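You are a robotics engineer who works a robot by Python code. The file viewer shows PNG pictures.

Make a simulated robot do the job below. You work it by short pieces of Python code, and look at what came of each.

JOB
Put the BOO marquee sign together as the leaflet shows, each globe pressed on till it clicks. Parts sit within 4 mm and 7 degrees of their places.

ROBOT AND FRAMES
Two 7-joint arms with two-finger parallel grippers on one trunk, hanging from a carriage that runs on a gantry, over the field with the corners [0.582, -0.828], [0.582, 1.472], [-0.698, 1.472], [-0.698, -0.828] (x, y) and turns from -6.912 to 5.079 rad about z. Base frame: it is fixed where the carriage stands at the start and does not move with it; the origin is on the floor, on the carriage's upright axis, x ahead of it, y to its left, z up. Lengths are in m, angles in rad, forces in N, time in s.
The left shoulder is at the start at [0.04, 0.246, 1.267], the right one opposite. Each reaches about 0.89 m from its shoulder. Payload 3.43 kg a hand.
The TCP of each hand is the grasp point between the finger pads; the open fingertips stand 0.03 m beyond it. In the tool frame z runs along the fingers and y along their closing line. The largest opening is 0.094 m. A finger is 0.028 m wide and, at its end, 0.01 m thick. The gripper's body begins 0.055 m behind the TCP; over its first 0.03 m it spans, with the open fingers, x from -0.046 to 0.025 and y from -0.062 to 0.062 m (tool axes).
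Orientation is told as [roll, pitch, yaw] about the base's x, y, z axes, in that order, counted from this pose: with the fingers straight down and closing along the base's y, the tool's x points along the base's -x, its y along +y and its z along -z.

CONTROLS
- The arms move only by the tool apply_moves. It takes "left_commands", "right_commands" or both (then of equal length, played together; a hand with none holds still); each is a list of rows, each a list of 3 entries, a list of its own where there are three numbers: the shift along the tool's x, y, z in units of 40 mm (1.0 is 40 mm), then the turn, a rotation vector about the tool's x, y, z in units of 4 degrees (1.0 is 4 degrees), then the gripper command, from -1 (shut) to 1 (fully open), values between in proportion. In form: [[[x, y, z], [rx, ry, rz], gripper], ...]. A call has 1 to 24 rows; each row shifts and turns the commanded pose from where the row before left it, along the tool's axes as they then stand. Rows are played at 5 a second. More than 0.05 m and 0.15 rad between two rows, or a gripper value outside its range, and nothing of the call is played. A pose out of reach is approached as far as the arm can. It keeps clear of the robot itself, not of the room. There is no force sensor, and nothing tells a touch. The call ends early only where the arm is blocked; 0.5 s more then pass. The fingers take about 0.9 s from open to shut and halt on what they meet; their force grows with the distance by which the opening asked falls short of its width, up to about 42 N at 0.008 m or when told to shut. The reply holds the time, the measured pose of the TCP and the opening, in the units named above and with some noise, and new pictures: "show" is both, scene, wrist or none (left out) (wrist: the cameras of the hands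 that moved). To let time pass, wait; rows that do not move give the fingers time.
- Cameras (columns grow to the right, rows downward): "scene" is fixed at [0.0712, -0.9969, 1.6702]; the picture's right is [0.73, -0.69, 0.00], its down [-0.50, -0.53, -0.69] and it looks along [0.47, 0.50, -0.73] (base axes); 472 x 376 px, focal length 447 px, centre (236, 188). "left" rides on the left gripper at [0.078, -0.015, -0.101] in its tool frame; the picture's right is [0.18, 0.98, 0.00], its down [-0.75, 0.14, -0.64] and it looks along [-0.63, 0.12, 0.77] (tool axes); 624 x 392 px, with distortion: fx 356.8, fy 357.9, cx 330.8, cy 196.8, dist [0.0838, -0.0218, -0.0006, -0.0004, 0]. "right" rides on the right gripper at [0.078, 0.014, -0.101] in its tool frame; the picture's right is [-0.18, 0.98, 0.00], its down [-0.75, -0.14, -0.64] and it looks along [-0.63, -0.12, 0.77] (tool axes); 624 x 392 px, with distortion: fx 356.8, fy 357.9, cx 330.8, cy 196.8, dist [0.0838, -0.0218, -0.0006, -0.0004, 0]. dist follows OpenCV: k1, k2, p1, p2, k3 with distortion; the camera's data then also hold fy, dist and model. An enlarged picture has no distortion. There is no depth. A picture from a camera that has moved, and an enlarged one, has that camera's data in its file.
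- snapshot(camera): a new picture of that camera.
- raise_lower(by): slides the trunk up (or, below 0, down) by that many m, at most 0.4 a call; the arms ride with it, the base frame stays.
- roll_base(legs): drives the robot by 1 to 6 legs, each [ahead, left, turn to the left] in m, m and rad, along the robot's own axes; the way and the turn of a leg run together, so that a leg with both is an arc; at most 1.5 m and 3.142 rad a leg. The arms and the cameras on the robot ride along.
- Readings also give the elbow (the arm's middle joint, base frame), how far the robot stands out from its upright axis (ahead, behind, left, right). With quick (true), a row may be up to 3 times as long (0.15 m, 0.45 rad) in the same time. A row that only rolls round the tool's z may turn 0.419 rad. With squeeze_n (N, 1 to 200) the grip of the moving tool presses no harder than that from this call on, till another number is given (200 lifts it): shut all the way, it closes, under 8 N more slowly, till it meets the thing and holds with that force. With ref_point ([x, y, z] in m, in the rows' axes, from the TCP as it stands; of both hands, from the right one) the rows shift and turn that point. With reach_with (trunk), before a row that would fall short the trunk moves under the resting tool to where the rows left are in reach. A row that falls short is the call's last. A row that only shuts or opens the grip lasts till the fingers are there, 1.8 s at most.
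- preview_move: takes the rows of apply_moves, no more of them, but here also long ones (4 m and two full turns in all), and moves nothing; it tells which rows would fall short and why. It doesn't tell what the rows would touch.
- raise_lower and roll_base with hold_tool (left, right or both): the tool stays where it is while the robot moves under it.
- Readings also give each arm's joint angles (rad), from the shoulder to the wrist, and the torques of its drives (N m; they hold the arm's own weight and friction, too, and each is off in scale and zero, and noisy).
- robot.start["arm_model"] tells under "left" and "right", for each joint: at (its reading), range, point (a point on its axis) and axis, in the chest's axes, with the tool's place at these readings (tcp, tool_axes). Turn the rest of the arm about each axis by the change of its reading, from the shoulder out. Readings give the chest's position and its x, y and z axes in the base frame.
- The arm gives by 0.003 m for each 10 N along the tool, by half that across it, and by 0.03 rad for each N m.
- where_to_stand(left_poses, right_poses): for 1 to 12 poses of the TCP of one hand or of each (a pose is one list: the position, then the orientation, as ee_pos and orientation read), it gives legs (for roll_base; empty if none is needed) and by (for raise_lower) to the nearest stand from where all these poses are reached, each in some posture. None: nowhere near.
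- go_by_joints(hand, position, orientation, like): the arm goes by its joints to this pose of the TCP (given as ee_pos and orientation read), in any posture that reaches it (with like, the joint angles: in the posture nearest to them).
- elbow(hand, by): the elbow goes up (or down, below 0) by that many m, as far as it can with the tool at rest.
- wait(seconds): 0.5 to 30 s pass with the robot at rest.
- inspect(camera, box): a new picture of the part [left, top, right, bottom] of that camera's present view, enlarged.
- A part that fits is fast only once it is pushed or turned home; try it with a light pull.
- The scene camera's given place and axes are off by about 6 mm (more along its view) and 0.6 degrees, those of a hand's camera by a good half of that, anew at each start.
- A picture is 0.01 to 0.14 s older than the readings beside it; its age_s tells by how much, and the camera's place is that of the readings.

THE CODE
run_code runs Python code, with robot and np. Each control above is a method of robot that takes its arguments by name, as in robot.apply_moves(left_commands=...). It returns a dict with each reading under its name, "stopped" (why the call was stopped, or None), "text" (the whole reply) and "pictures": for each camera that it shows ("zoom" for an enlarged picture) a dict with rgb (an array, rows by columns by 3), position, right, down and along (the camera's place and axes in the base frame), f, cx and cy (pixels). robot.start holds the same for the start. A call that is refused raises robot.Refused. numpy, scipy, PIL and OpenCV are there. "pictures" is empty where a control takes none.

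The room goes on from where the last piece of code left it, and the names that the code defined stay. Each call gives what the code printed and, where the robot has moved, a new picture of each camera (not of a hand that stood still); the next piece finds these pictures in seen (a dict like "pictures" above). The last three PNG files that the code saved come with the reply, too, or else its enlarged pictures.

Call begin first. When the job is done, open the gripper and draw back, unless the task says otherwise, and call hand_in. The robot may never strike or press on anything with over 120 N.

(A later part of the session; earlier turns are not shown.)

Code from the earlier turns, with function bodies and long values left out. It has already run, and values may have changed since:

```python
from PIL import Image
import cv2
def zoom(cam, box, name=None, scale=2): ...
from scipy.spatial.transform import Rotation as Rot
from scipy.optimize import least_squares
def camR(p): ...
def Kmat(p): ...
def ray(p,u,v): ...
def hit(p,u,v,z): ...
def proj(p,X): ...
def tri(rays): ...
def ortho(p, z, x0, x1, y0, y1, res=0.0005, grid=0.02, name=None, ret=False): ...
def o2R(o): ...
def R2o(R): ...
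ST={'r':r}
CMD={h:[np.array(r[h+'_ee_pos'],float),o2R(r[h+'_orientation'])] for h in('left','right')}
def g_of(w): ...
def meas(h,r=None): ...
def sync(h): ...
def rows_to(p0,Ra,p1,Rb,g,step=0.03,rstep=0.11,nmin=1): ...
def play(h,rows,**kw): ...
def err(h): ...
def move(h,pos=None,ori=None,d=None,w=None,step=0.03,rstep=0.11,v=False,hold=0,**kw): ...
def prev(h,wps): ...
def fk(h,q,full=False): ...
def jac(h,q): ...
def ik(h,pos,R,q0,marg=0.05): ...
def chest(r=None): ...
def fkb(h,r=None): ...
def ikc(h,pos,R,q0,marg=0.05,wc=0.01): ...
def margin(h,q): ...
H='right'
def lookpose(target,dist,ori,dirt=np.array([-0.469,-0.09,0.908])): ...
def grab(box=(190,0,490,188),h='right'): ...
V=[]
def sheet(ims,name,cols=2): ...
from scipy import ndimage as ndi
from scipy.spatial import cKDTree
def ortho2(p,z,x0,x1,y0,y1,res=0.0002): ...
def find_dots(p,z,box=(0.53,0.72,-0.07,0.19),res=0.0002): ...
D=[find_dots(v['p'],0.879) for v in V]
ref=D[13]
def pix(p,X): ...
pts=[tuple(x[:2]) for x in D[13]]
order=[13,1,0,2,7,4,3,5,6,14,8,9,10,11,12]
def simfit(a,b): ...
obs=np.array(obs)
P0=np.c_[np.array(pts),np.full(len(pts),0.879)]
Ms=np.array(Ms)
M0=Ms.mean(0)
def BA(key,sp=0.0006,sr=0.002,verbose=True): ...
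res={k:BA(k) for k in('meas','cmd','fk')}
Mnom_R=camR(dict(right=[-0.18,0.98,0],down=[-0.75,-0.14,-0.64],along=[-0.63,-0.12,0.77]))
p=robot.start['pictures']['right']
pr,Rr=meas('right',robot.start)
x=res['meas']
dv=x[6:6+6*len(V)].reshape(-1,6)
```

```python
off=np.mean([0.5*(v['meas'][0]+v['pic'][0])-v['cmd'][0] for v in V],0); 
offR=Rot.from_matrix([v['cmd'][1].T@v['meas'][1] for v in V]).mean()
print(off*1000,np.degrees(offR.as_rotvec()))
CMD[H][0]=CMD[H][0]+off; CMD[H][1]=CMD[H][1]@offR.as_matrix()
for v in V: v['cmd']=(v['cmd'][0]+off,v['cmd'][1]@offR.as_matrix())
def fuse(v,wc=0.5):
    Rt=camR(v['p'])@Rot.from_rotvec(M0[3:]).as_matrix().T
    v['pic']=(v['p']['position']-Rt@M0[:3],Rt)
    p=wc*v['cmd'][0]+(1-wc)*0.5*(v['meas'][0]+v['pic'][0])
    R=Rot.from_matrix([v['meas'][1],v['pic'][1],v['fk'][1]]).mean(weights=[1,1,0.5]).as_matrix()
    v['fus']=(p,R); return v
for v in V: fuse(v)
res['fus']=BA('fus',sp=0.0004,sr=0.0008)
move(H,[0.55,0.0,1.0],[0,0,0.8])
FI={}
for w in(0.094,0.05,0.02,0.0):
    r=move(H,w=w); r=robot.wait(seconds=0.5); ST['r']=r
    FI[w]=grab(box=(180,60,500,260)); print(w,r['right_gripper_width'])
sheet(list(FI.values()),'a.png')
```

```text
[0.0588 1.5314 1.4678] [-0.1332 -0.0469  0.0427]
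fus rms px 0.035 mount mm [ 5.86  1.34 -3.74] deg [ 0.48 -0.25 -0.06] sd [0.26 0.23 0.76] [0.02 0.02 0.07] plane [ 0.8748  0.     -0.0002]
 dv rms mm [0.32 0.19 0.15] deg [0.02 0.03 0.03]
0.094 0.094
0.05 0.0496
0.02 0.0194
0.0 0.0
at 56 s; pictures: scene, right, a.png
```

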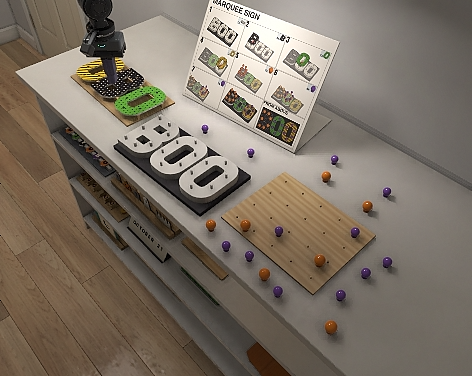

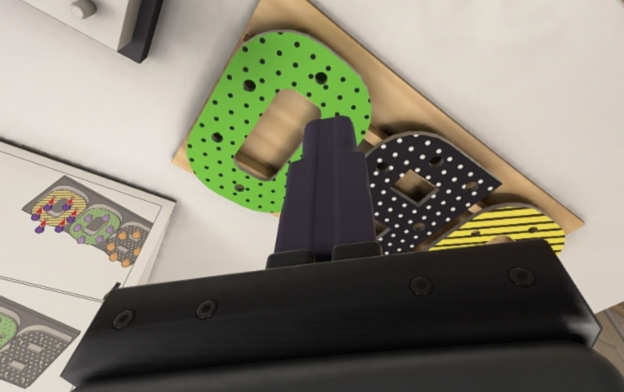

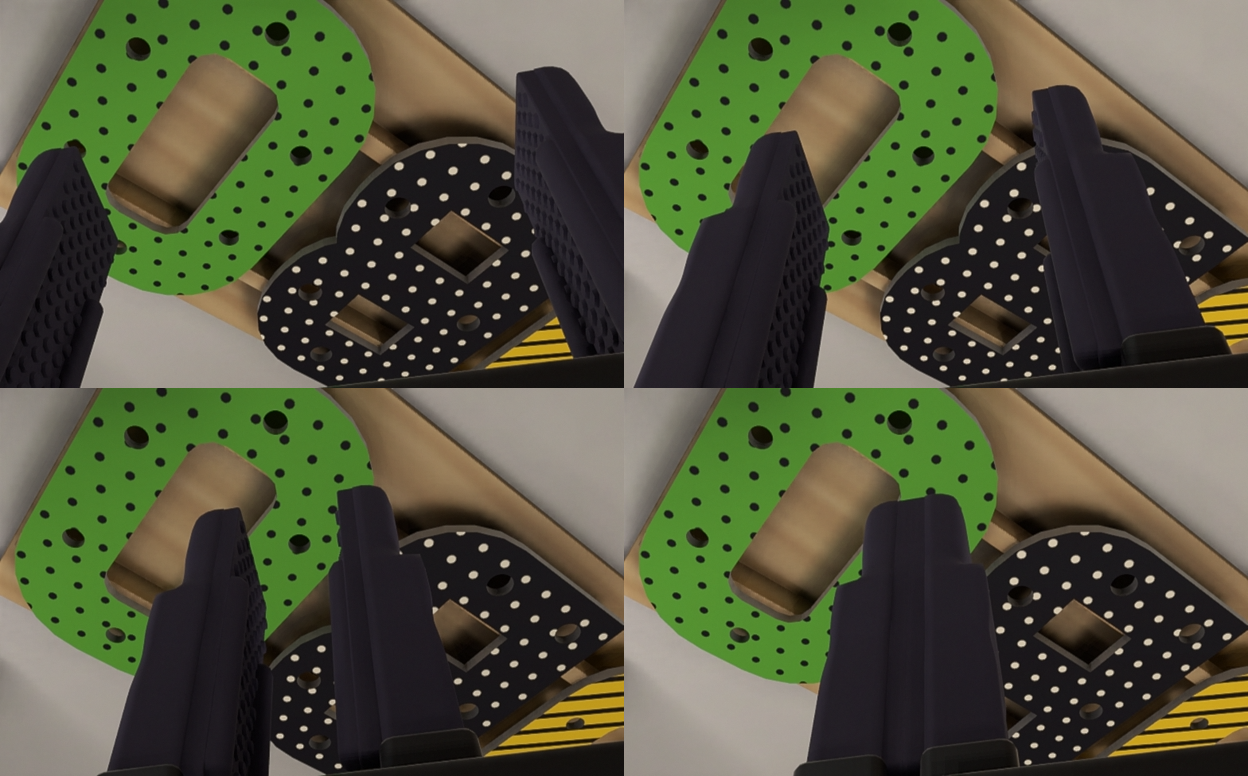

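```python
xm=res['fus']; MP=M0[:3]+xm[:3]; MR=Rot.from_rotvec(xm[3:6]).as_matrix()@Rot.from_rotvec(M0[3:]).as_matrix()
print(MP)
def setcam(p,P,R):
    q=dict(p); q['position']=P; q['right'],q['down'],q['along']=R[:,0],R[:,1],R[:,2]; return q
def toolcam(p): return setcam(p,MP,MR)
def wcam(v):
    if 'fus' not in v: fuse(v)
    P,R=v['fus']; return setcam(v['p'],P+R@MP,R@MR)
def trif(obsl):
    rs=[]
    for w,s,(u,vv) in obsl:
        o,d=ray(toolcam(FI[w]['p']),u,vv); rs.append((o-np.array([0,s*FI[w]['w']/2,0]),d))
    X,e=tri(rs); return (X*1000).round(1),(np.array(e)*1000).round(2)
print('near corner',trif([(0.094,-1,(78,148)),(0.094,1,(517,72)),(0.05,-1,(173,131)),(0.05,1,(409,91)),(0.02,-1,(240,120)),(0.02,1,(337,102))]))
print('far corner',trif([(0.094,-1,(118,243)),(0.05,-1,(205,230)),(0.094,1,(516,178))]))
print('step outer L',trif([(0.05,-1,(80,220)),(0.02,-1,(158,208)),(0.0,-1,(211,198))]))
print('step outer R',trif([(0.05,1,(509,153)),(0.02,1,(419,168)),(0.0,1,(360,177))]))
r=move(H,w=0.094); ST['r']=robot.wait(seconds=0.5)
a=grab(box=(180,120,280,240)); b=grab(box=(420,80,540,220))
def up(p,s=2,gam=0.6):
    im=p['p']['rgb'] if 'p' in p else p['rgb']
    im=(255*(im/255.)**gam).astype(np.uint8)
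    return cv2.resize(im,None,fx=s,fy=s,interpolation=cv2.INTER_CUBIC)
Image.fromarray(up(a)).save('a.png'); Image.fromarray(up(b)).save('b.png')
```

```text
[ 0.0839  0.0154 -0.1056]
near corner (array([15.3,  0.4, 26.9]), array([0.53, 0.4 , 0.3 , 0.32, 0.71, 0.64]))
far corner (array([-10.9,   0.3,  26.5]), array([0.57, 0.54, 0.97]))
step outer L (array([ 16. , -13.2,  -2.6]), array([0.15, 0.17, 0.25]))
step outer R (array([17.6, 13.7, -4.9]), array([0.16, 0.19, 0.13]))
at 58 s; pictures: scene, right, a.png, b.png
```

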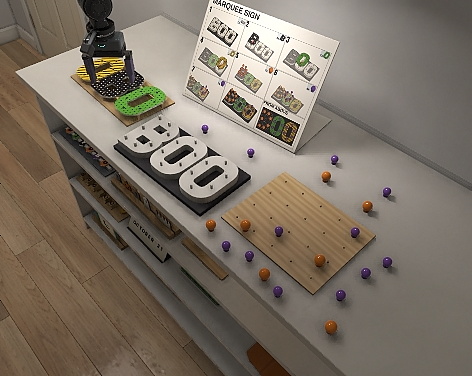

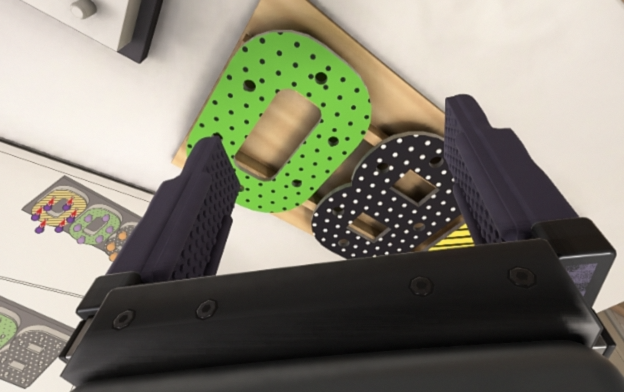

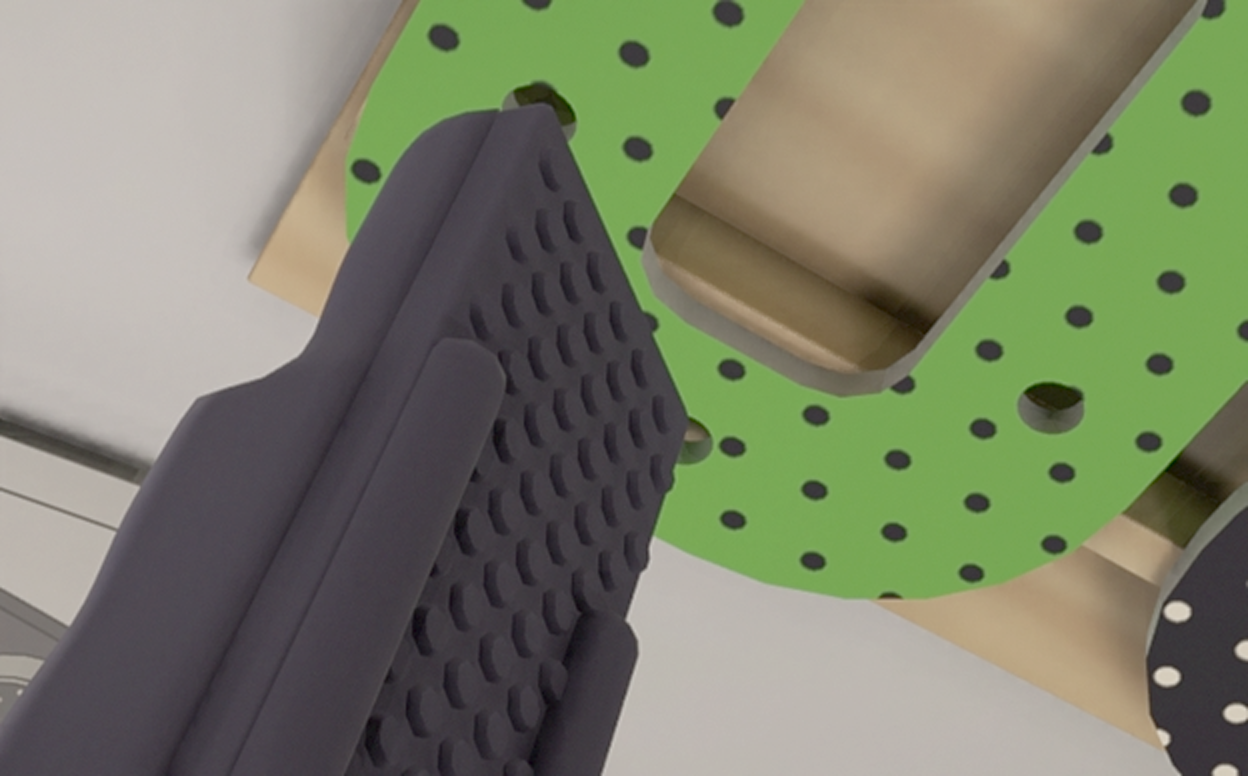

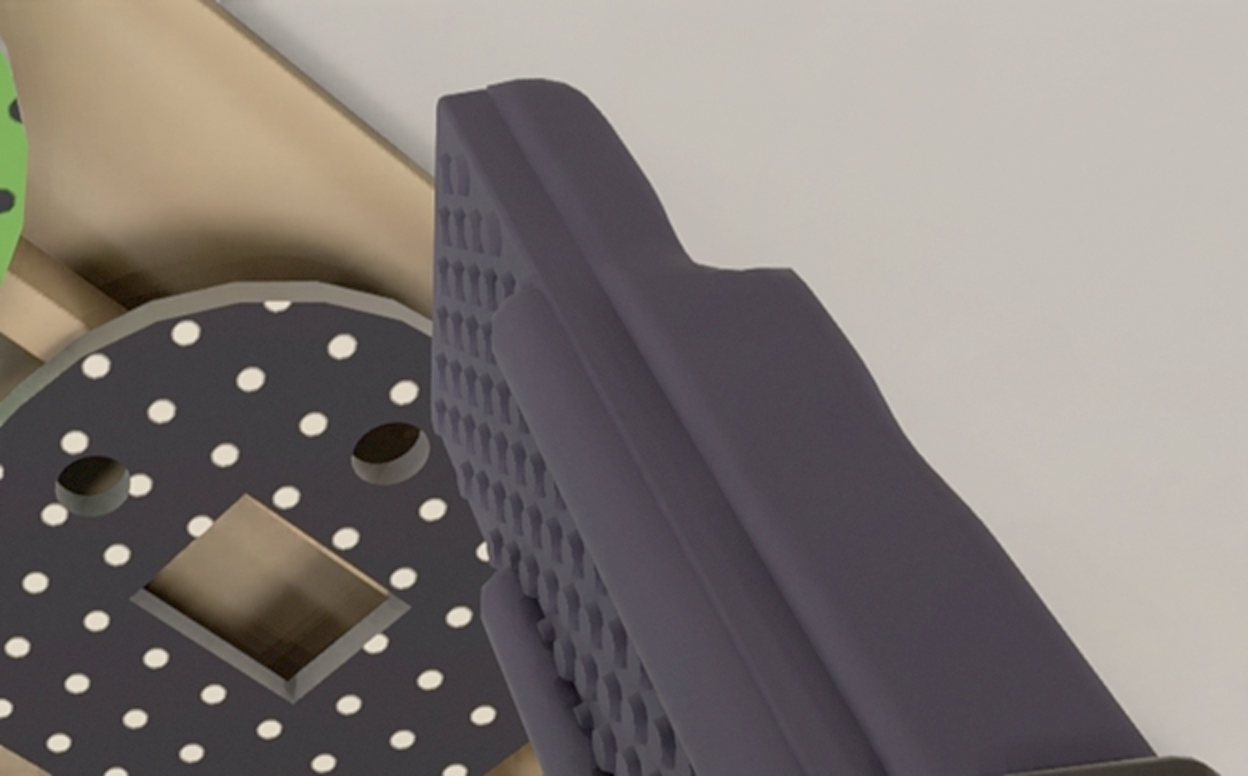

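```python
def trif2(obsl):
    def f(x):
        o=[]
        for p,w,s,uv in obsl:
            o+=list(proj(toolcam(p),[x[0],x[1]+s*(w/2+x[3]),x[2]])[0]-np.array(uv))
        return o
    s=least_squares(f,[0.014,0,0.03,0]); return (s.x*1000).round(2),s.fun.round(1)
print(trif2([(a['p'],0.094,-1,(548/2,104/2)),(b['p'],0.094,1,(440/2,98/2))]+[(FI[w]['p'],FI[w]['w'],s,uv) for w,s,uv in [(0.05,-1,(173,131)),(0.05,1,(409,91)),(0.02,-1,(240,120)),(0.02,1,(337,102))]]))
for nm,pp,s,uv in [('nearL',a,-1,(548,104)),('farL',a,-1,(688,420)),('nearR',b,1,(440,98)),('farR',b,1,(433,425))]:
    o,d=ray(toolcam(pp['p']),uv[0]/2,uv[1]/2); print(nm,[((o+d*(s*(0.047+ins)-o[1])/d[1])*1000).round(1) for ins in(0,0.0008)])
VS=[]
views3=[]
for ty in(-0.16,-0.27,-0.38):
    for o_,d_ in [((0,0.2,0.1),0.24),((0.0,0,0.9),0.24),((0.15,0,1.57),0.23),((0,0,2.3),0.23)]:
        views3.append(((0.55,ty,0.885),d_,o_))
for v in views3: print(lookpose(*v))
print(prev(H,[(lookpose(*v),v[2]) for v in views3[:4]]))
```

```text
(array([13.93, -0.  , 29.6 ,  0.84]), array([ 0.2, -0.3,  0.2,  0. , -0.6, -0.5, -0.2,  0.4, -0.1, -0.7,  0.1,  1.2]))
nearL [array([ 14.9, -47. ,  27.7]), array([ 14. , -47.8,  29.4])]
farL [array([-12. , -47. ,  27.6]), array([-13.2, -47.8,  29.3])]
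nearR [array([15.7, 47. , 26.2]), array([14. , 47.8, 29.6])]
farR [array([-12.1,  47. ,  26.4]), array([-14.6,  47.8,  29.7])]
[ 0.5404 -0.1539  1.0005]
[ 0.5248 -0.1805  0.9964]
[ 0.5592 -0.1872  0.9873]
[ 0.5635 -0.1844  0.9876]
[ 0.5404 -0.2639  1.0005]
[ 0.5248 -0.2905  0.9964]
[ 0.5592 -0.2972  0.9873]
[ 0.5635 -0.2944  0.9876]
[ 0.5404 -0.3739  1.0005]
[ 0.5248 -0.4005  0.9964]
[ 0.5592 -0.4072  0.9873]
[ 0.5635 -0.4044  0.9876]
every row is in reach
at 58 s; pictures: scene
```

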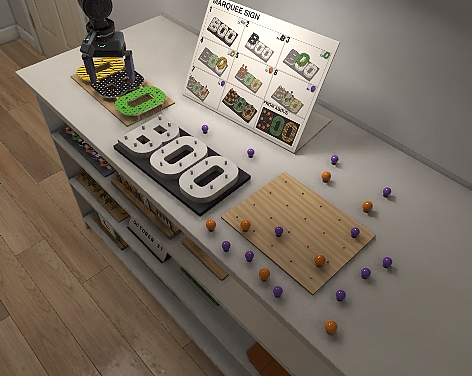

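```python
vv=views3[:4]+views3[4:8][::-1]+views3[8:]
t=prev(H,[(lookpose(*v),v[2]) for v in vv[:8]]); print(t)
for v in vv:
    t=prev(H,[(lookpose(*v),v[2])])
    if not t.startswith('every'): print(v,t); continue
    move(H,lookpose(*v),v[2],v=True,hold=2); VS.append(grab(box=(150,0,530,240)))
sheet(VS,'a.png',3)
```

```text
every row is in reach
right pos [0.5394, -0.1545, 0.9984] ori [0.001, 0.2, 0.1] err mm [-1.  -0.6 -2.1] deg [ 0.06  0.01 -0.01] w 0.0939 q [1.527, 1.038, -2.054, 1.922, -1.23, -0.058, 2.33]
right pos [0.5251, -0.1816, 0.9959] ori [-0.001, -0.005, 0.901] err mm [ 0.3 -1.1 -0.5] deg [ 0.19 -0.22  0.06] w 0.0939 q [1.613, 1.251, -2.171, 2.089, -1.059, -0.255, 1.438]
right pos [0.5599, -0.1866, 0.9885] ori [0.145, 0.002, 1.575] err mm [0.7 0.6 1.2] deg [-0.11 -0.29  0.29] w 0.0939 q [1.599, 1.08, -2.147, 1.861, -1.145, -0.04, 0.744]
right pos [0.5639, -0.1862, 0.9878] ori [-0.005, 0.003, 2.298] err mm [ 0.4 -1.8  0.2] deg [ 0.06 -0.33 -0.11] w 0.0939 q [1.574, 1.168, -2.124, 1.953, -1.047, -0.197, 0.003]
right pos [0.5622, -0.2961, 0.987] ori [-0.003, 0.001, 2.302] err mm [-1.3 -1.7 -0.6] deg [ 0.07 -0.17  0.11] w 0.0939 q [1.574, 1.337, -2.124, 1.761, -1.023, -0.098, -0.333]
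right pos [0.5605, -0.2978, 0.9865] ori [0.152, 0.0, 1.574] err mm [ 1.3 -0.6 -0.8] deg [-0.    0.11  0.23] w 0.0939 q [1.527, 1.229, -2.082, 1.637, -1.161, 0.009, 0.398]
right pos [0.5251, -0.2913, 0.9949] ori [0.002, -0.003, 0.902] err mm [ 0.3 -0.8 -1.5] deg [ 0.21 -0.02  0.11] w 0.0939 q [1.466, 1.452, -1.998, 1.881, -1.061, -0.166, 1.058]
right pos [0.541, -0.2643, 0.999] ori [-0.001, 0.199, 0.099] err mm [ 0.6 -0.4 -1.5] deg [-0.05 -0.06 -0.05] w 0.0939 q [1.447, 1.234, -1.946, 1.749, -1.276, -0.047, 1.979]
right pos [0.5423, -0.3744, 1.0018] ori [-0.001, 0.199, 0.103] err mm [ 1.9 -0.5  1.3] deg [-0.05 -0.06  0.18] w 0.0939 q [1.435, 1.312, -1.93, 1.477, -1.276, 0.024, 1.637]
right pos [0.5261, -0.4014, 0.9969] ori [0.0, 0.0, 0.901] err mm [ 1.3 -0.9  0.5] deg [-0.    0.    0.06] w 0.0939 q [1.405, 1.508, -1.925, 1.592, -1.049, -0.023, 0.75]
right pos [0.5601, -0.4081, 0.9867] ori [0.147, 0.001, 1.571] err mm [ 0.9 -0.9 -0.6] deg [-0.06 -0.17  0.06] w 0.0939 q [1.433, 1.262, -2.016, 1.304, -1.148, 0.115, 0.065]
right pos [0.5653, -0.4053, 0.9871] ori [0.002, 0.002, 2.297] err mm [ 1.8 -0.9 -0.5] deg [-0.16  0.01 -0.17] w 0.0939 q [1.454, 1.372, -2.028, 1.443, -0.998, 0.042, -0.635]
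at 81 s; pictures: scene, right, a.png
```

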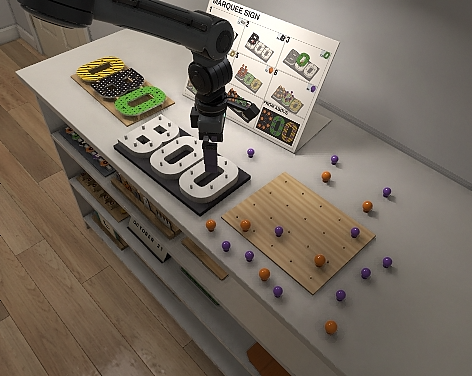

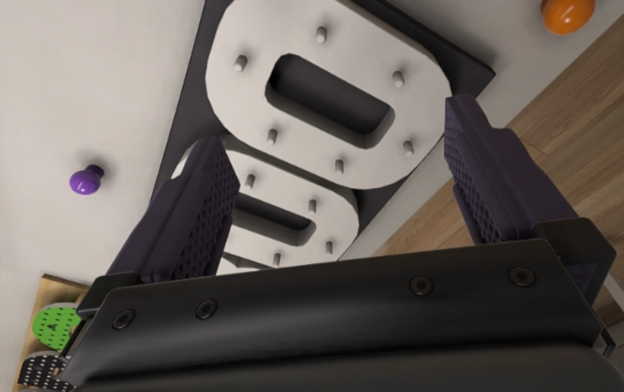

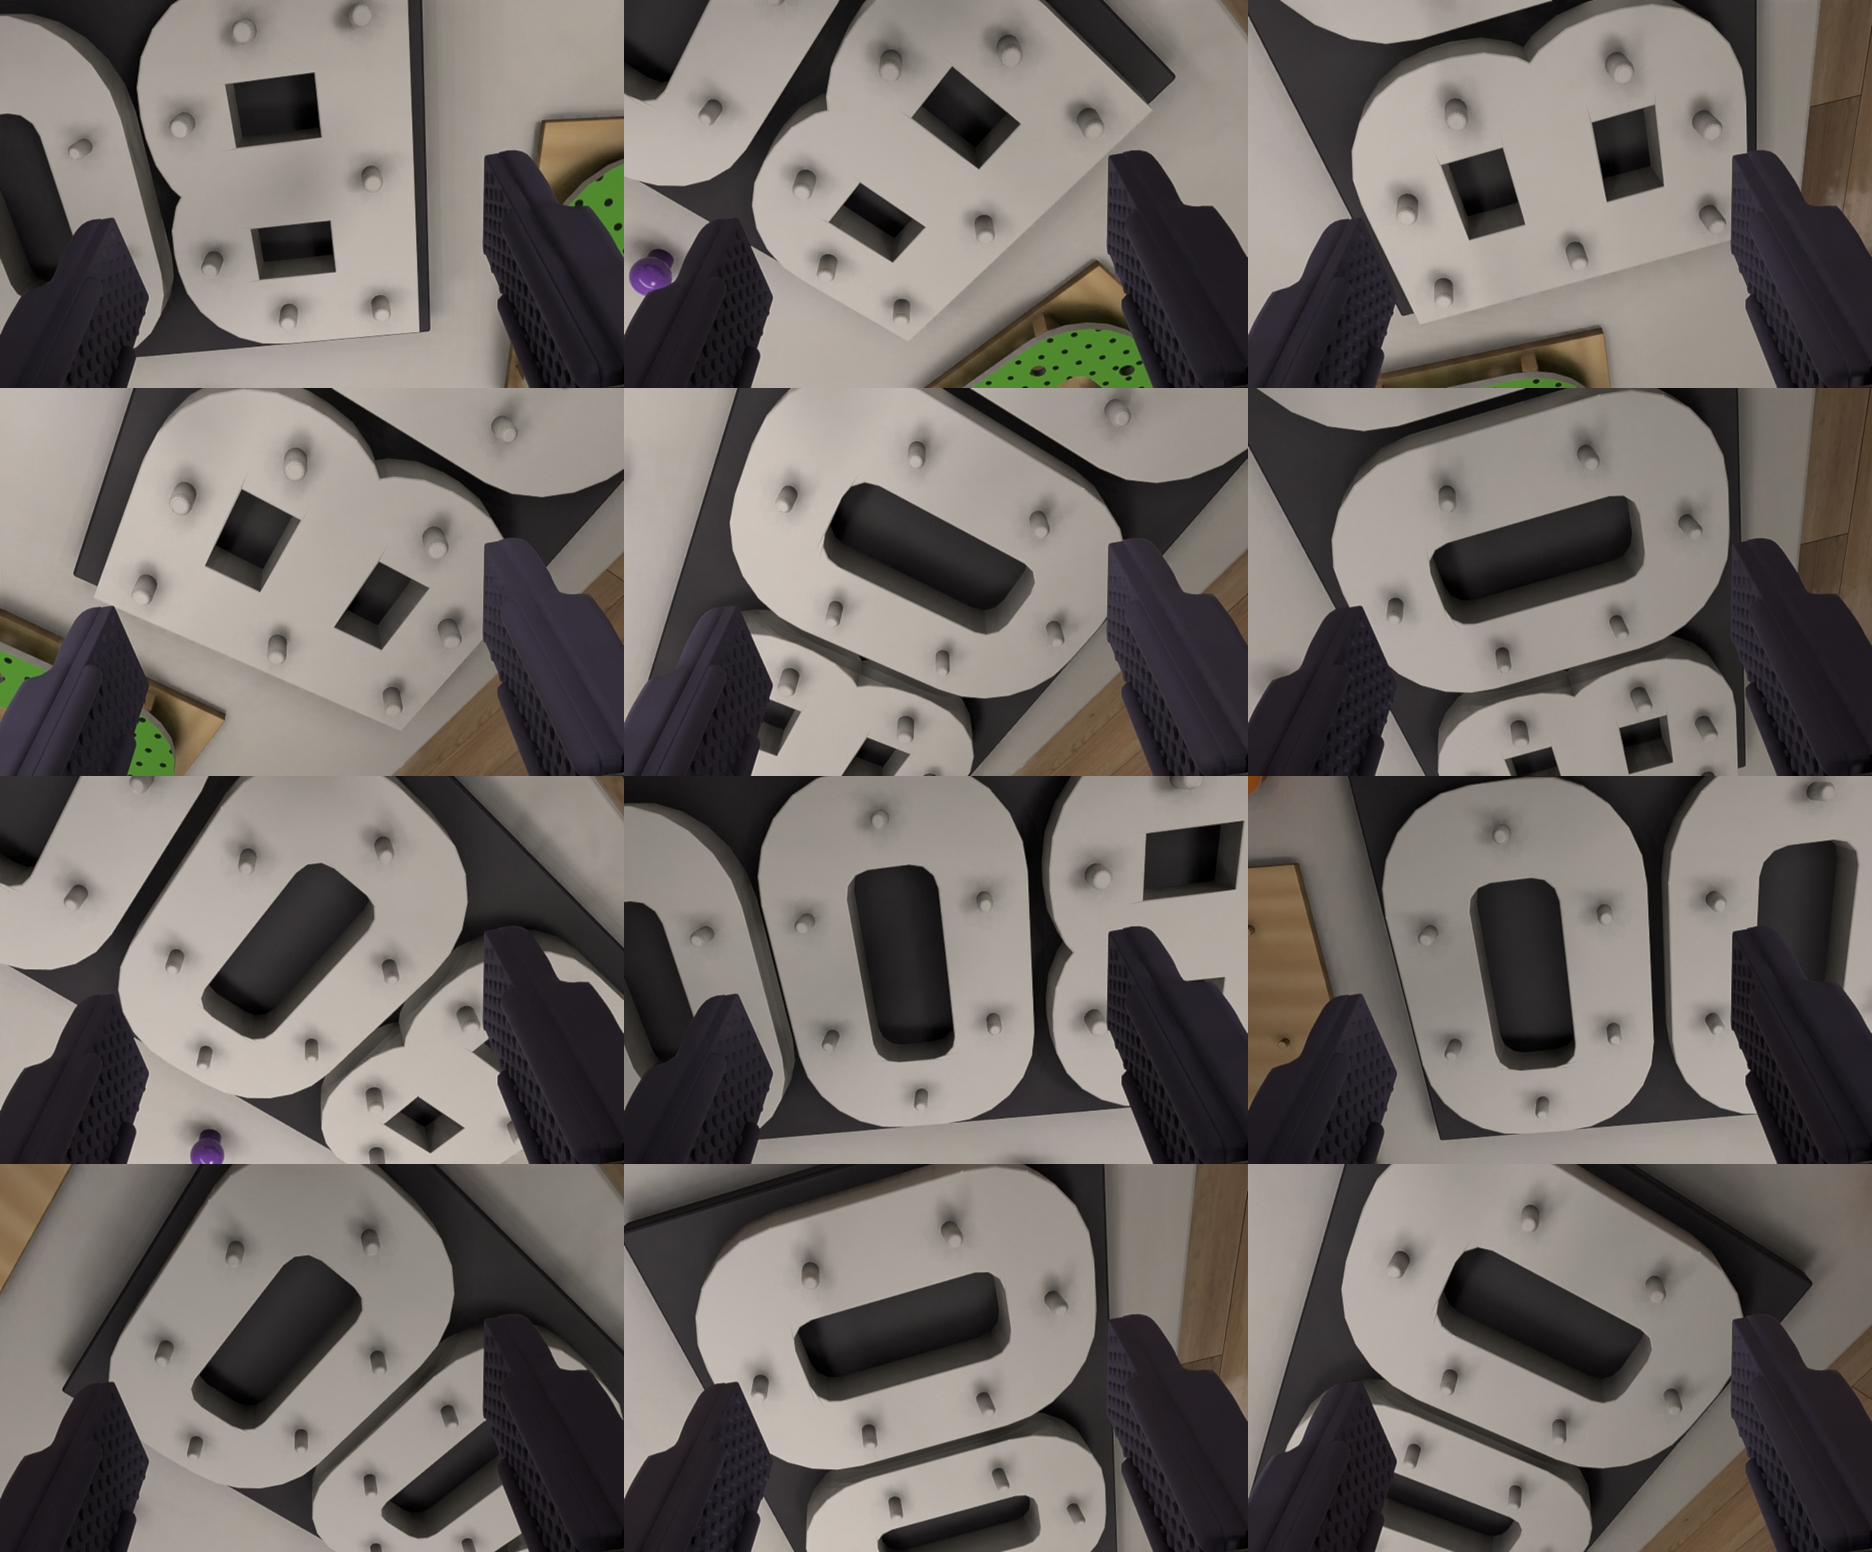

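```python
CS=[wcam(v) for v in VS]
offs=[((k%3)*624,(k//3)*388) for k in range(12)]
def cluster_tri(pts,z,thr=0.008):
    cl=[]
    for k,(u,v) in pts:
        u-=offs[k][0]; v-=offs[k][1]
        X=hit(CS[k],u+.5,v+.5,z)
        for c in cl:
            if np.linalg.norm(c[0]-X)<thr: c[1].append(ray(CS[k],u+.5,v+.5)); break
        else: cl.append([X,[ray(CS[k],u+.5,v+.5)]])
    out=[]
    for c in cl:
        if len(c[1])>1:
            X,e=tri(c[1]); out.append(X); print(X,len(e),(np.array(e)*1000).round(2))
    return np.array(out)
pts_=[(0,p) for p in [(225,84),(315,73),(322,136),(233,148),(250,228),(331,221),(336,271),(256,280)]]+[(2,p) for p in [(1591,121),(1656,105),(1664,185),(1607,202),(1442,165),(1507,148),(1525,224),(1469,240)]]+[(1,p) for p in [(952,67),(1020,124),(979,169),(911,117),(860,183),(925,227),(893,261),(829,221)]]+[(3,p) for p in [(242,489),(301,520),(261,591),(205,565),(381,562),(429,588),(382,649),(334,626)]]
BC=cluster_tri(pts_,0.88); print(BC[:,2].mean())
tips=[(0,p) for p in [(243,31),(363,15),(180,126),(373,179),(211,266),(288,317),(382,309)]]+[(1,p) for p in [(889,68),(1011,52),(1094,126),(803,187),(986,230),(826,271),(901,316)]]+[(2,p) for p in [(1457,117),(1622,72),(1712,129),(1407,213),(1443,297),(1578,258),(1717,224)]]+[(3,p) for p in [(295,466),(180,501),(142,594),(277,654),(393,706),(452,637),(437,545)]]
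BT=cluster_tri(tips,0.895); print(BT[:,2].mean())
```

```text
[ 0.5057 -0.1849  0.8851] 4 [0.53 0.95 0.5  0.43]
[ 0.5042 -0.1513  0.8846] 4 [0.93 0.87 0.48 0.39]
[ 0.5276 -0.1498  0.8841] 4 [0.52 0.73 0.5  0.55]
[ 0.5293 -0.1846  0.8859] 4 [0.31 0.15 0.06 0.17]
[ 0.5629 -0.1821  0.8856] 4 [0.54 1.56 0.69 0.91]
[ 0.562  -0.1484  0.8845] 4 [1.   0.66 0.43 0.67]
[ 0.5855 -0.1469  0.8838] 4 [0.48 0.56 0.43 0.31]
[ 0.5867 -0.1815  0.8858] 4 [0.51 0.65 0.41 0.55]
0.8849166949734542
[ 0.4877 -0.175   0.8932] 4 [0.83 0.54 1.03 0.58]
[ 0.4857 -0.1335  0.8931] 4 [1.08 0.62 1.11 0.4 ]
[ 0.5184 -0.2025  0.8932] 4 [0.48 0.66 0.86 0.55]
[ 0.5435 -0.1307  0.8915] 4 [0.66 0.65 0.48 0.39]
[ 0.5762 -0.1996  0.8923] 4 [0.51 0.4  0.75 0.38]
[ 0.6039 -0.1689  0.8917] 4 [0.54 0.74 0.59 0.4 ]
[ 0.6019 -0.1277  0.892 ] 4 [0.53 0.75 0.33 0.08]
0.8924373046184485
at 81 s; pictures: none, as the robot has not moved
```

```python
def ticks(im,x1,y1,res,step=0.01):
    im=im.copy()
    for gx in np.arange(np.floor(x1/step)*step,x1-im.shape[0]*res,-step):
        r=int(round((x1-gx)/res)); cv2.line(im,(0,r),(8,r),(255,0,0),1); cv2.putText(im,'%.2f'%gx,(9,r+4),0,0.35,(255,0,0),1)
    for gy in np.arange(np.floor(y1/step)*step,y1-im.shape[1]*res,-step):
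        c=int(round((y1-gy)/res)); cv2.line(im,(c,0),(c,8),(255,0,0),1); cv2.putText(im,'%.2f'%gy,(c-14,20),0,0.35,(255,0,0),1)
    return im
bx=(0.46,0.63,-0.23,-0.10)
ims=[ticks(ortho2(CS[k],0.885,*bx,0.00025),bx[1],bx[3],0.00025) for k in range(4)]
sheet(ims,'a.png',2)
CC=[wcam(v) for v in V]
bx=(0.535,0.705,0.05,0.18)
ims=[ticks(ortho2(CC[k],0.8748,*bx,0.00025),bx[1],bx[3],0.00025) for k in (1,3,7,4)]
sheet(ims,'b.png',2)
z1=grab(box=(250,20,350,85)); Image.fromarray(up(z1,2,1)).save('c.png')
```

```text
at 81 s; pictures: a.png, b.png, c.png
```

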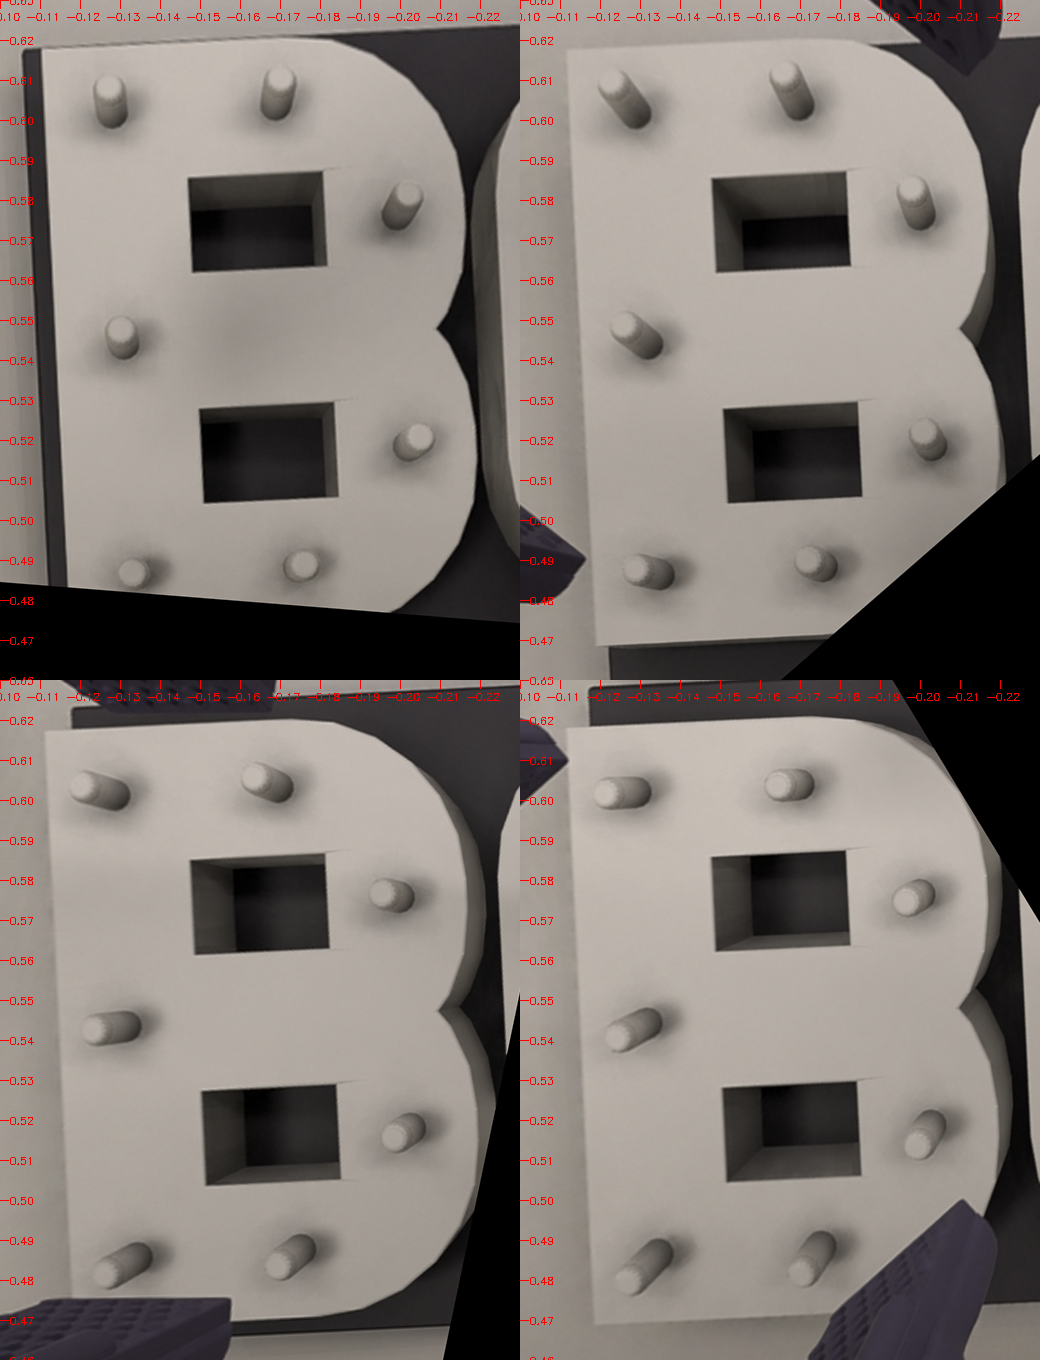

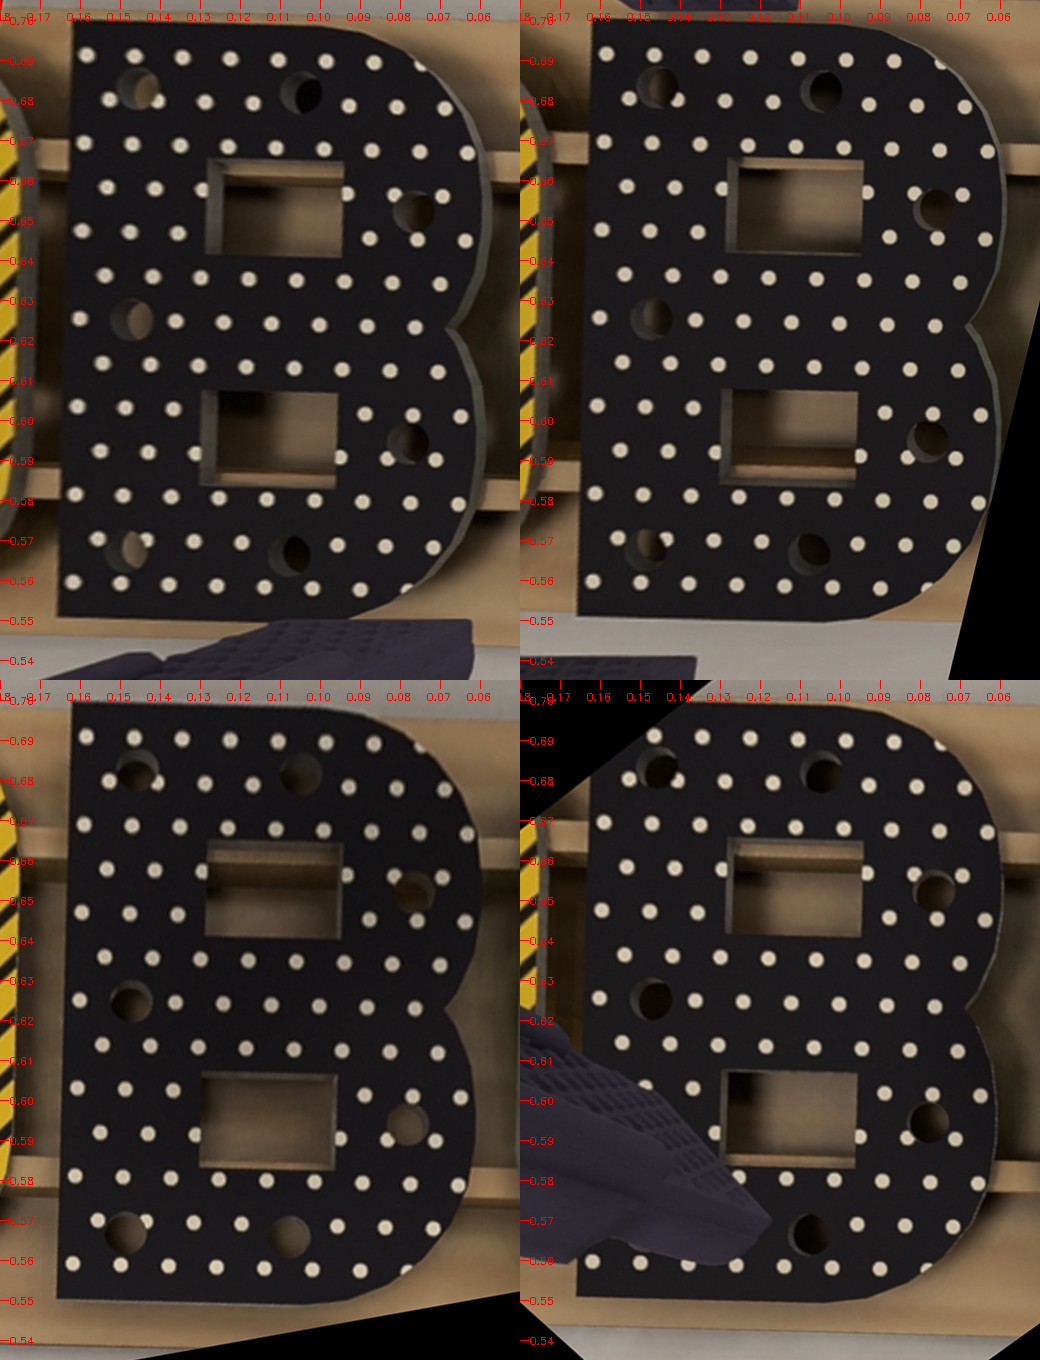

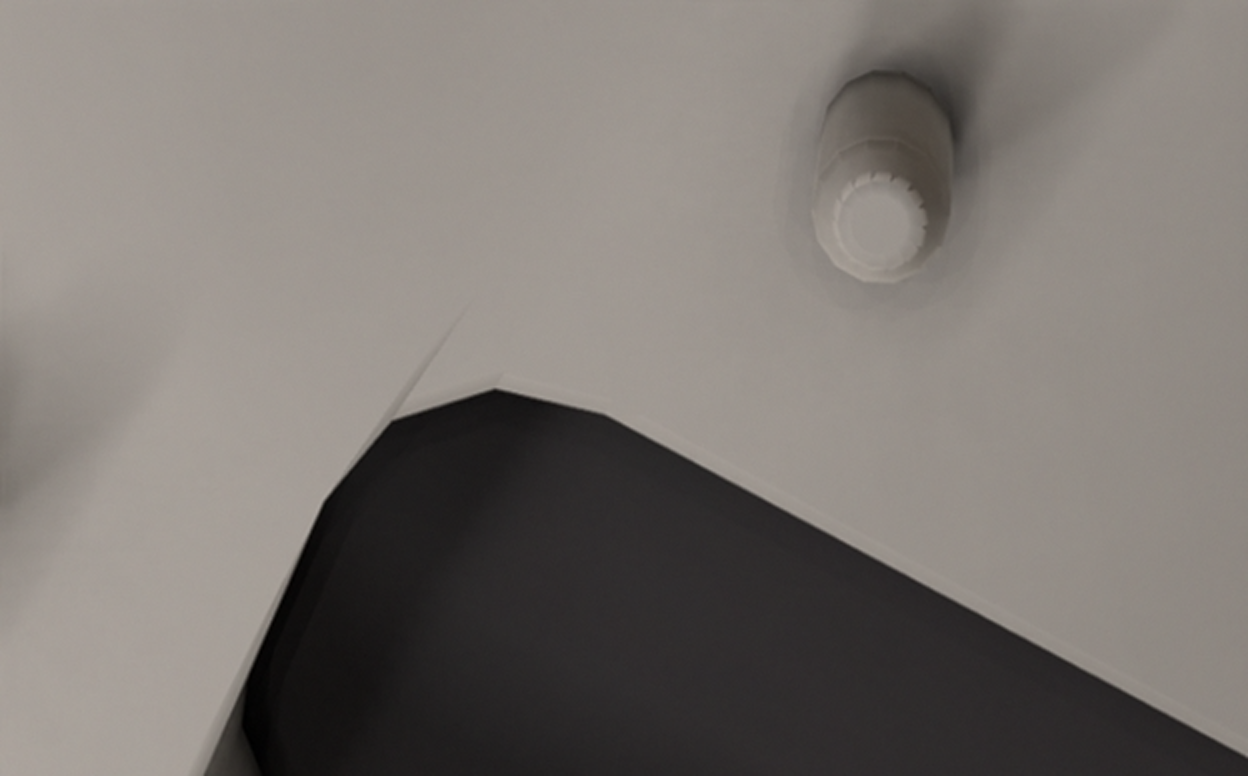

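```python
def seg(a,b,n,step=0.002):
    a=np.array(a,float);b=np.array(b,float);k=max(2,int(np.linalg.norm(b-a)/step)+1)
    return [(*(a+(b-a)*t),*n) for t in np.linspace(0,1,k)]
# edge points (u,v,nu,nv), n points out of the material; mm
def edges(kind):
    E=[]
    if kind=='B':
        for s in(1,-1):
            E+=seg((s*17,-14),(s*17,14),(s,0),2)+seg((s*41,-14),(s*41,14),(-s,0),2)
            E+=seg((s*20,17),(s*38,17),(0,-1),2)+seg((s*20,-17),(s*38,-17),(0,1),2)
            E+=seg((s*75,-5),(s*75,48),(s,0),3)
        E+=seg((-70,52),(70,52),(0,1),4)
    else:
        for s in(1,-1):
            E+=seg((-28,s*17),(28,s*17),(0,-s),2)+seg((s*41,-5),(s*41,5),(-s,0),1)
            E+=seg((-25,s*52),(25,s*52),(0,s),2)+seg((s*75,-5),(s*75,5),(s,0),1)
    E=np.array(E); E[:,:2]*=0.001; return E
def Rz(a): return Rot.from_rotvec([0,0,a]).as_matrix()
def samp(im,uv): return ndi.map_coordinates(im,[uv[...,1]-.5,uv[...,0]-.5],order=1,mode='nearest')
def edge_meas(cam,gray,X,N,rng_=0.002,sign=-1,thr=6):
    ts=np.linspace(-rng_,rng_,41)
    uv=proj(cam,(X[:,None]+ts[None,:,None]*N[:,None]).reshape(-1,3)).reshape(len(X),len(ts),2)
    ok=(uv[...,0].min(1)>2)&(uv[...,0].max(1)<gray.shape[1]-2)&(uv[...,1].min(1)>2)&(uv[...,1].max(1)<gray.shape[0]-2)
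    pr=samp(gray,uv); g=np.gradient(ndi.gaussian_filter1d(pr,0.0002/(ts[1]-ts[0]),axis=1),axis=1)/((ts[1]-ts[0])*1000)
    g=np.abs(g) if sign==0 else g*sign
    i=np.clip(g.argmax(1),1,len(ts)-2); k=np.arange(len(X)); a_,b_,c_=g[k,i-1],g[k,i],g[k,i+1]
    t=ts[i]+(ts[1]-ts[0])*np.clip(0.5*(a_-c_)/(a_-2*b_+c_-1e-9),-1,1)
    ok&=(b_>thr)&(i>1)&(i<len(ts)-2)
    return ok,proj(cam,X+t[:,None]*N),t
def hitv(P,R,f,c,uv,z):
    d=np.c_[(uv-c)/f,np.ones(len(uv))]@R.T; return P+d*((z-P[2])/d[:,2])[:,None]
def fit_letters(views,letters,z0,grayf,sign=-1,sp=0.0005,sr=0.0008,rngs=(0.003,0.0015,0.001),fixz=False,thr=20):
    # letters: list of [kind,x,y,yaw]
    nL=len(letters); nV=len(views); x=np.r_[np.array([l[1:] for l in letters]).ravel(),z0,0.,np.zeros(6*nV)]
    cams=[wcam(v) for v in views]; grays=[grayf(v['p']['rgb'].astype(float)) for v in views]; Es=[edges(l[0]) for l in letters]
    def camk(x,k):
        d=x[3*nL+2+6*k:][:6]; P,R=views[k]['fus']; R=Rot.from_rotvec(d[3:]).as_matrix()@R
        return setcam(cams[k],P+d[:3]+R@MP,R@MR)
    for rg_ in rngs:
        M=[]
        for k in range(nV):
            c=camk(x,k)
            for j in range(nL):
                E=Es[j]; R=Rz(x[3*j+2]); X=np.c_[E[:,:2],np.zeros(len(E))]@R.T+[x[3*j],x[3*j+1],x[3*nL]]; N=np.c_[E[:,2:],np.zeros(len(E))]@R.T
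                ok,uv,t=edge_meas(c,grays[k],X,N,rg_,sign,thr)
                if ok.sum()>3: M.append((k,j,E[ok],uv[ok]))
        def f(x):
            o=[]; cs=[camk(x,k) for k in range(nV)]
            for k,j,E,uv in M:
                c=cs[k]; Y=hitv(c['position'],np.c_[c['right'],c['down'],c['along']],c['f'],np.array([c['cx'],c['cy']]),uv,x[3*nL])
                L=(Y-[x[3*j],x[3*j+1],0])@Rz(x[3*j+2]); e=(((L[:,:2]-E[:,:2])*E[:,2:]).sum(1)-x[3*nL+1])/0.00015
                o.append(np.sign(e)*np.sqrt(np.log1p(e*e)))
            dv=x[3*nL+2:].reshape(-1,6)
            return np.r_[np.concatenate(o),(dv[:,:3]/sp).ravel(),(dv[:,3:]/sr).ravel(),(x[3*nL]-z0)/(1e-5 if fixz else 0.01)]
        s=least_squares(f,x,x_scale=0.001,max_nfev=15); x=s.x
    n=sum(len(m[2]) for m in M); print('n',n,'med res mm',np.median(np.abs(s.fun[:n]))*0.15,'z',x[3*nL].round(5),'grow mm',(x[3*nL+1]*1000).round(2))
    L=[[letters[j][0],*x[3*j:3*j+3]] for j in range(nL)]
    for l in L: print(l[0],np.round(l[1:3],5),np.degrees(l[3]).round(2))
    return L,x[3*nL],x[3*nL+2:].reshape(-1,6),[camk(x,k) for k in range(nV)]
SL,ZS,dvS,CS2=fit_letters(VS,[['B',0.5455,-0.166,0.045],['O',0.551,-0.279,0.045],['O',0.556,-0.392,0.045]],0.884,lambda im:im.mean(2))
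print(np.c_[dvS[:,:3]*1000,np.degrees(dvS[:,3:])].round(2))
```

```text
n 2709 med res mm 0.061293608725217046 z 0.88373 grow mm 0.02
B [ 0.5457 -0.1659] 2.83
O [ 0.5512 -0.2777] 2.82
O [ 0.5567 -0.3896] 2.78
[[-0.46 -0.13 -0.35  0.01 -0.04 -0.02]
 [-0.59  0.23  0.11  0.06  0.02 -0.05]
 [ 0.51 -0.16 -0.52  0.09 -0.    0.03]
 [-0.1  -0.04 -0.15  0.08 -0.05  0.06]
 [ 0.11  0.04  0.21 -0.05  0.02 -0.04]
 [-0.43  0.46  0.04 -0.03 -0.01 -0.03]
 [-0.46 -0.37 -0.27 -0.05 -0.06  0.01]
 [-0.02  0.52  0.4   0.04 -0.04  0.04]
 [ 0.35  0.12  0.67 -0.05 -0.08  0.  ]
 [ 0.34 -0.01  0.18 -0.08 -0.04 -0.03]
 [ 0.31 -0.62 -0.15  0.08 -0.03 -0.05]
 [ 0.45 -0.05 -0.17  0.02 -0.02  0.03]]
at 81 s; pictures: none, as the robot has not moved
```

```python
gB=lambda im:-np.clip(im[...,1],0,48)*4
gG=lambda im:np.clip(im[...,1]-im[...,0],0,255)*2
gY=lambda im:np.clip(im[...,0]-im[...,2]*2,0,255)
LB,zc,_,_=fit_letters([V[k] for k in(0,1,2,3,4,6,7,9,10,11,13)],[['B',0.6241,0.1121,np.radians(-1.4)]],0.8748,gB)
LG,zc,_,_=fit_letters([V[k] for k in(0,1,2,4,5,7,13,14)],[['O',0.6212,-0.002,np.radians(-1.4)]],0.8748,gG)
LY,zc,_,cy_=fit_letters([V[k] for k in(3,6,7,8,9,10,11,12)],[['O',0.627,0.228,np.radians(-1.4)]],0.8748,gY,fixz=True)
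PEG={'B':np.array([(58,35),(58,-6),(29,-35),(-29,-35),(-58,-6),(-58,35),(0,35)])*0.001,'O':np.array([(58,0),(25,-35),(-25,-35),(-58,0),(-25,35),(25,35)])*0.001}
def l2w(L,uv,z): 
    uv=np.atleast_2d(uv); return np.c_[uv,np.zeros(len(uv))]@Rz(L[3]).T+[L[1],L[2],z]
def overlay(cam,L,z,rad,res=0.0002,gam=0.7):
    bx=(L[1]-0.085,L[1]+0.085,L[2]-0.062,L[2]+0.062); im=ortho2(cam,z,*bx,res); im=np.ascontiguousarray((255*(im/255.)**gam).astype(np.uint8))
    tp=lambda X:(int((bx[3]-X[1])/res*16),int((bx[1]-X[0])/res*16))
    for X in l2w(L,edges(L[0])[:,:2],z): cv2.circle(im,tp(X),16,(255,0,0),-1,cv2.LINE_AA,4)
    for X in l2w(L,PEG[L[0]],z): cv2.circle(im,tp(X),int(rad/res*16),(0,255,255),1,cv2.LINE_AA,4)
    return im
sheet([overlay(CC[3],LB[0],0.8748,0.00525),overlay(CC[13],LG[0],0.8748,0.0042),overlay(cy_[-1],LY[0],0.8748,0.0042)],'a.png',3)
sheet([overlay(CS2[3],SL[0],ZS,0.0042),overlay(CS2[5],SL[1],ZS,0.0032),overlay(CS2[10],SL[2],ZS,0.0032)],'b.png',3)
```

```text
n 1544 med res mm 0.08067238847692335 z 0.87424 grow mm -0.24
B [0.6243 0.1125] -1.46
n 884 med res mm 0.030006827409846434 z 0.8782 grow mm -0.62
O [ 0.6203 -0.0037] -1.49
n 449 med res mm 0.07797714286488776 z 0.8748 grow mm -0.56
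O [0.6272 0.2279] -1.55
at 81 s; pictures: a.png, b.png
```

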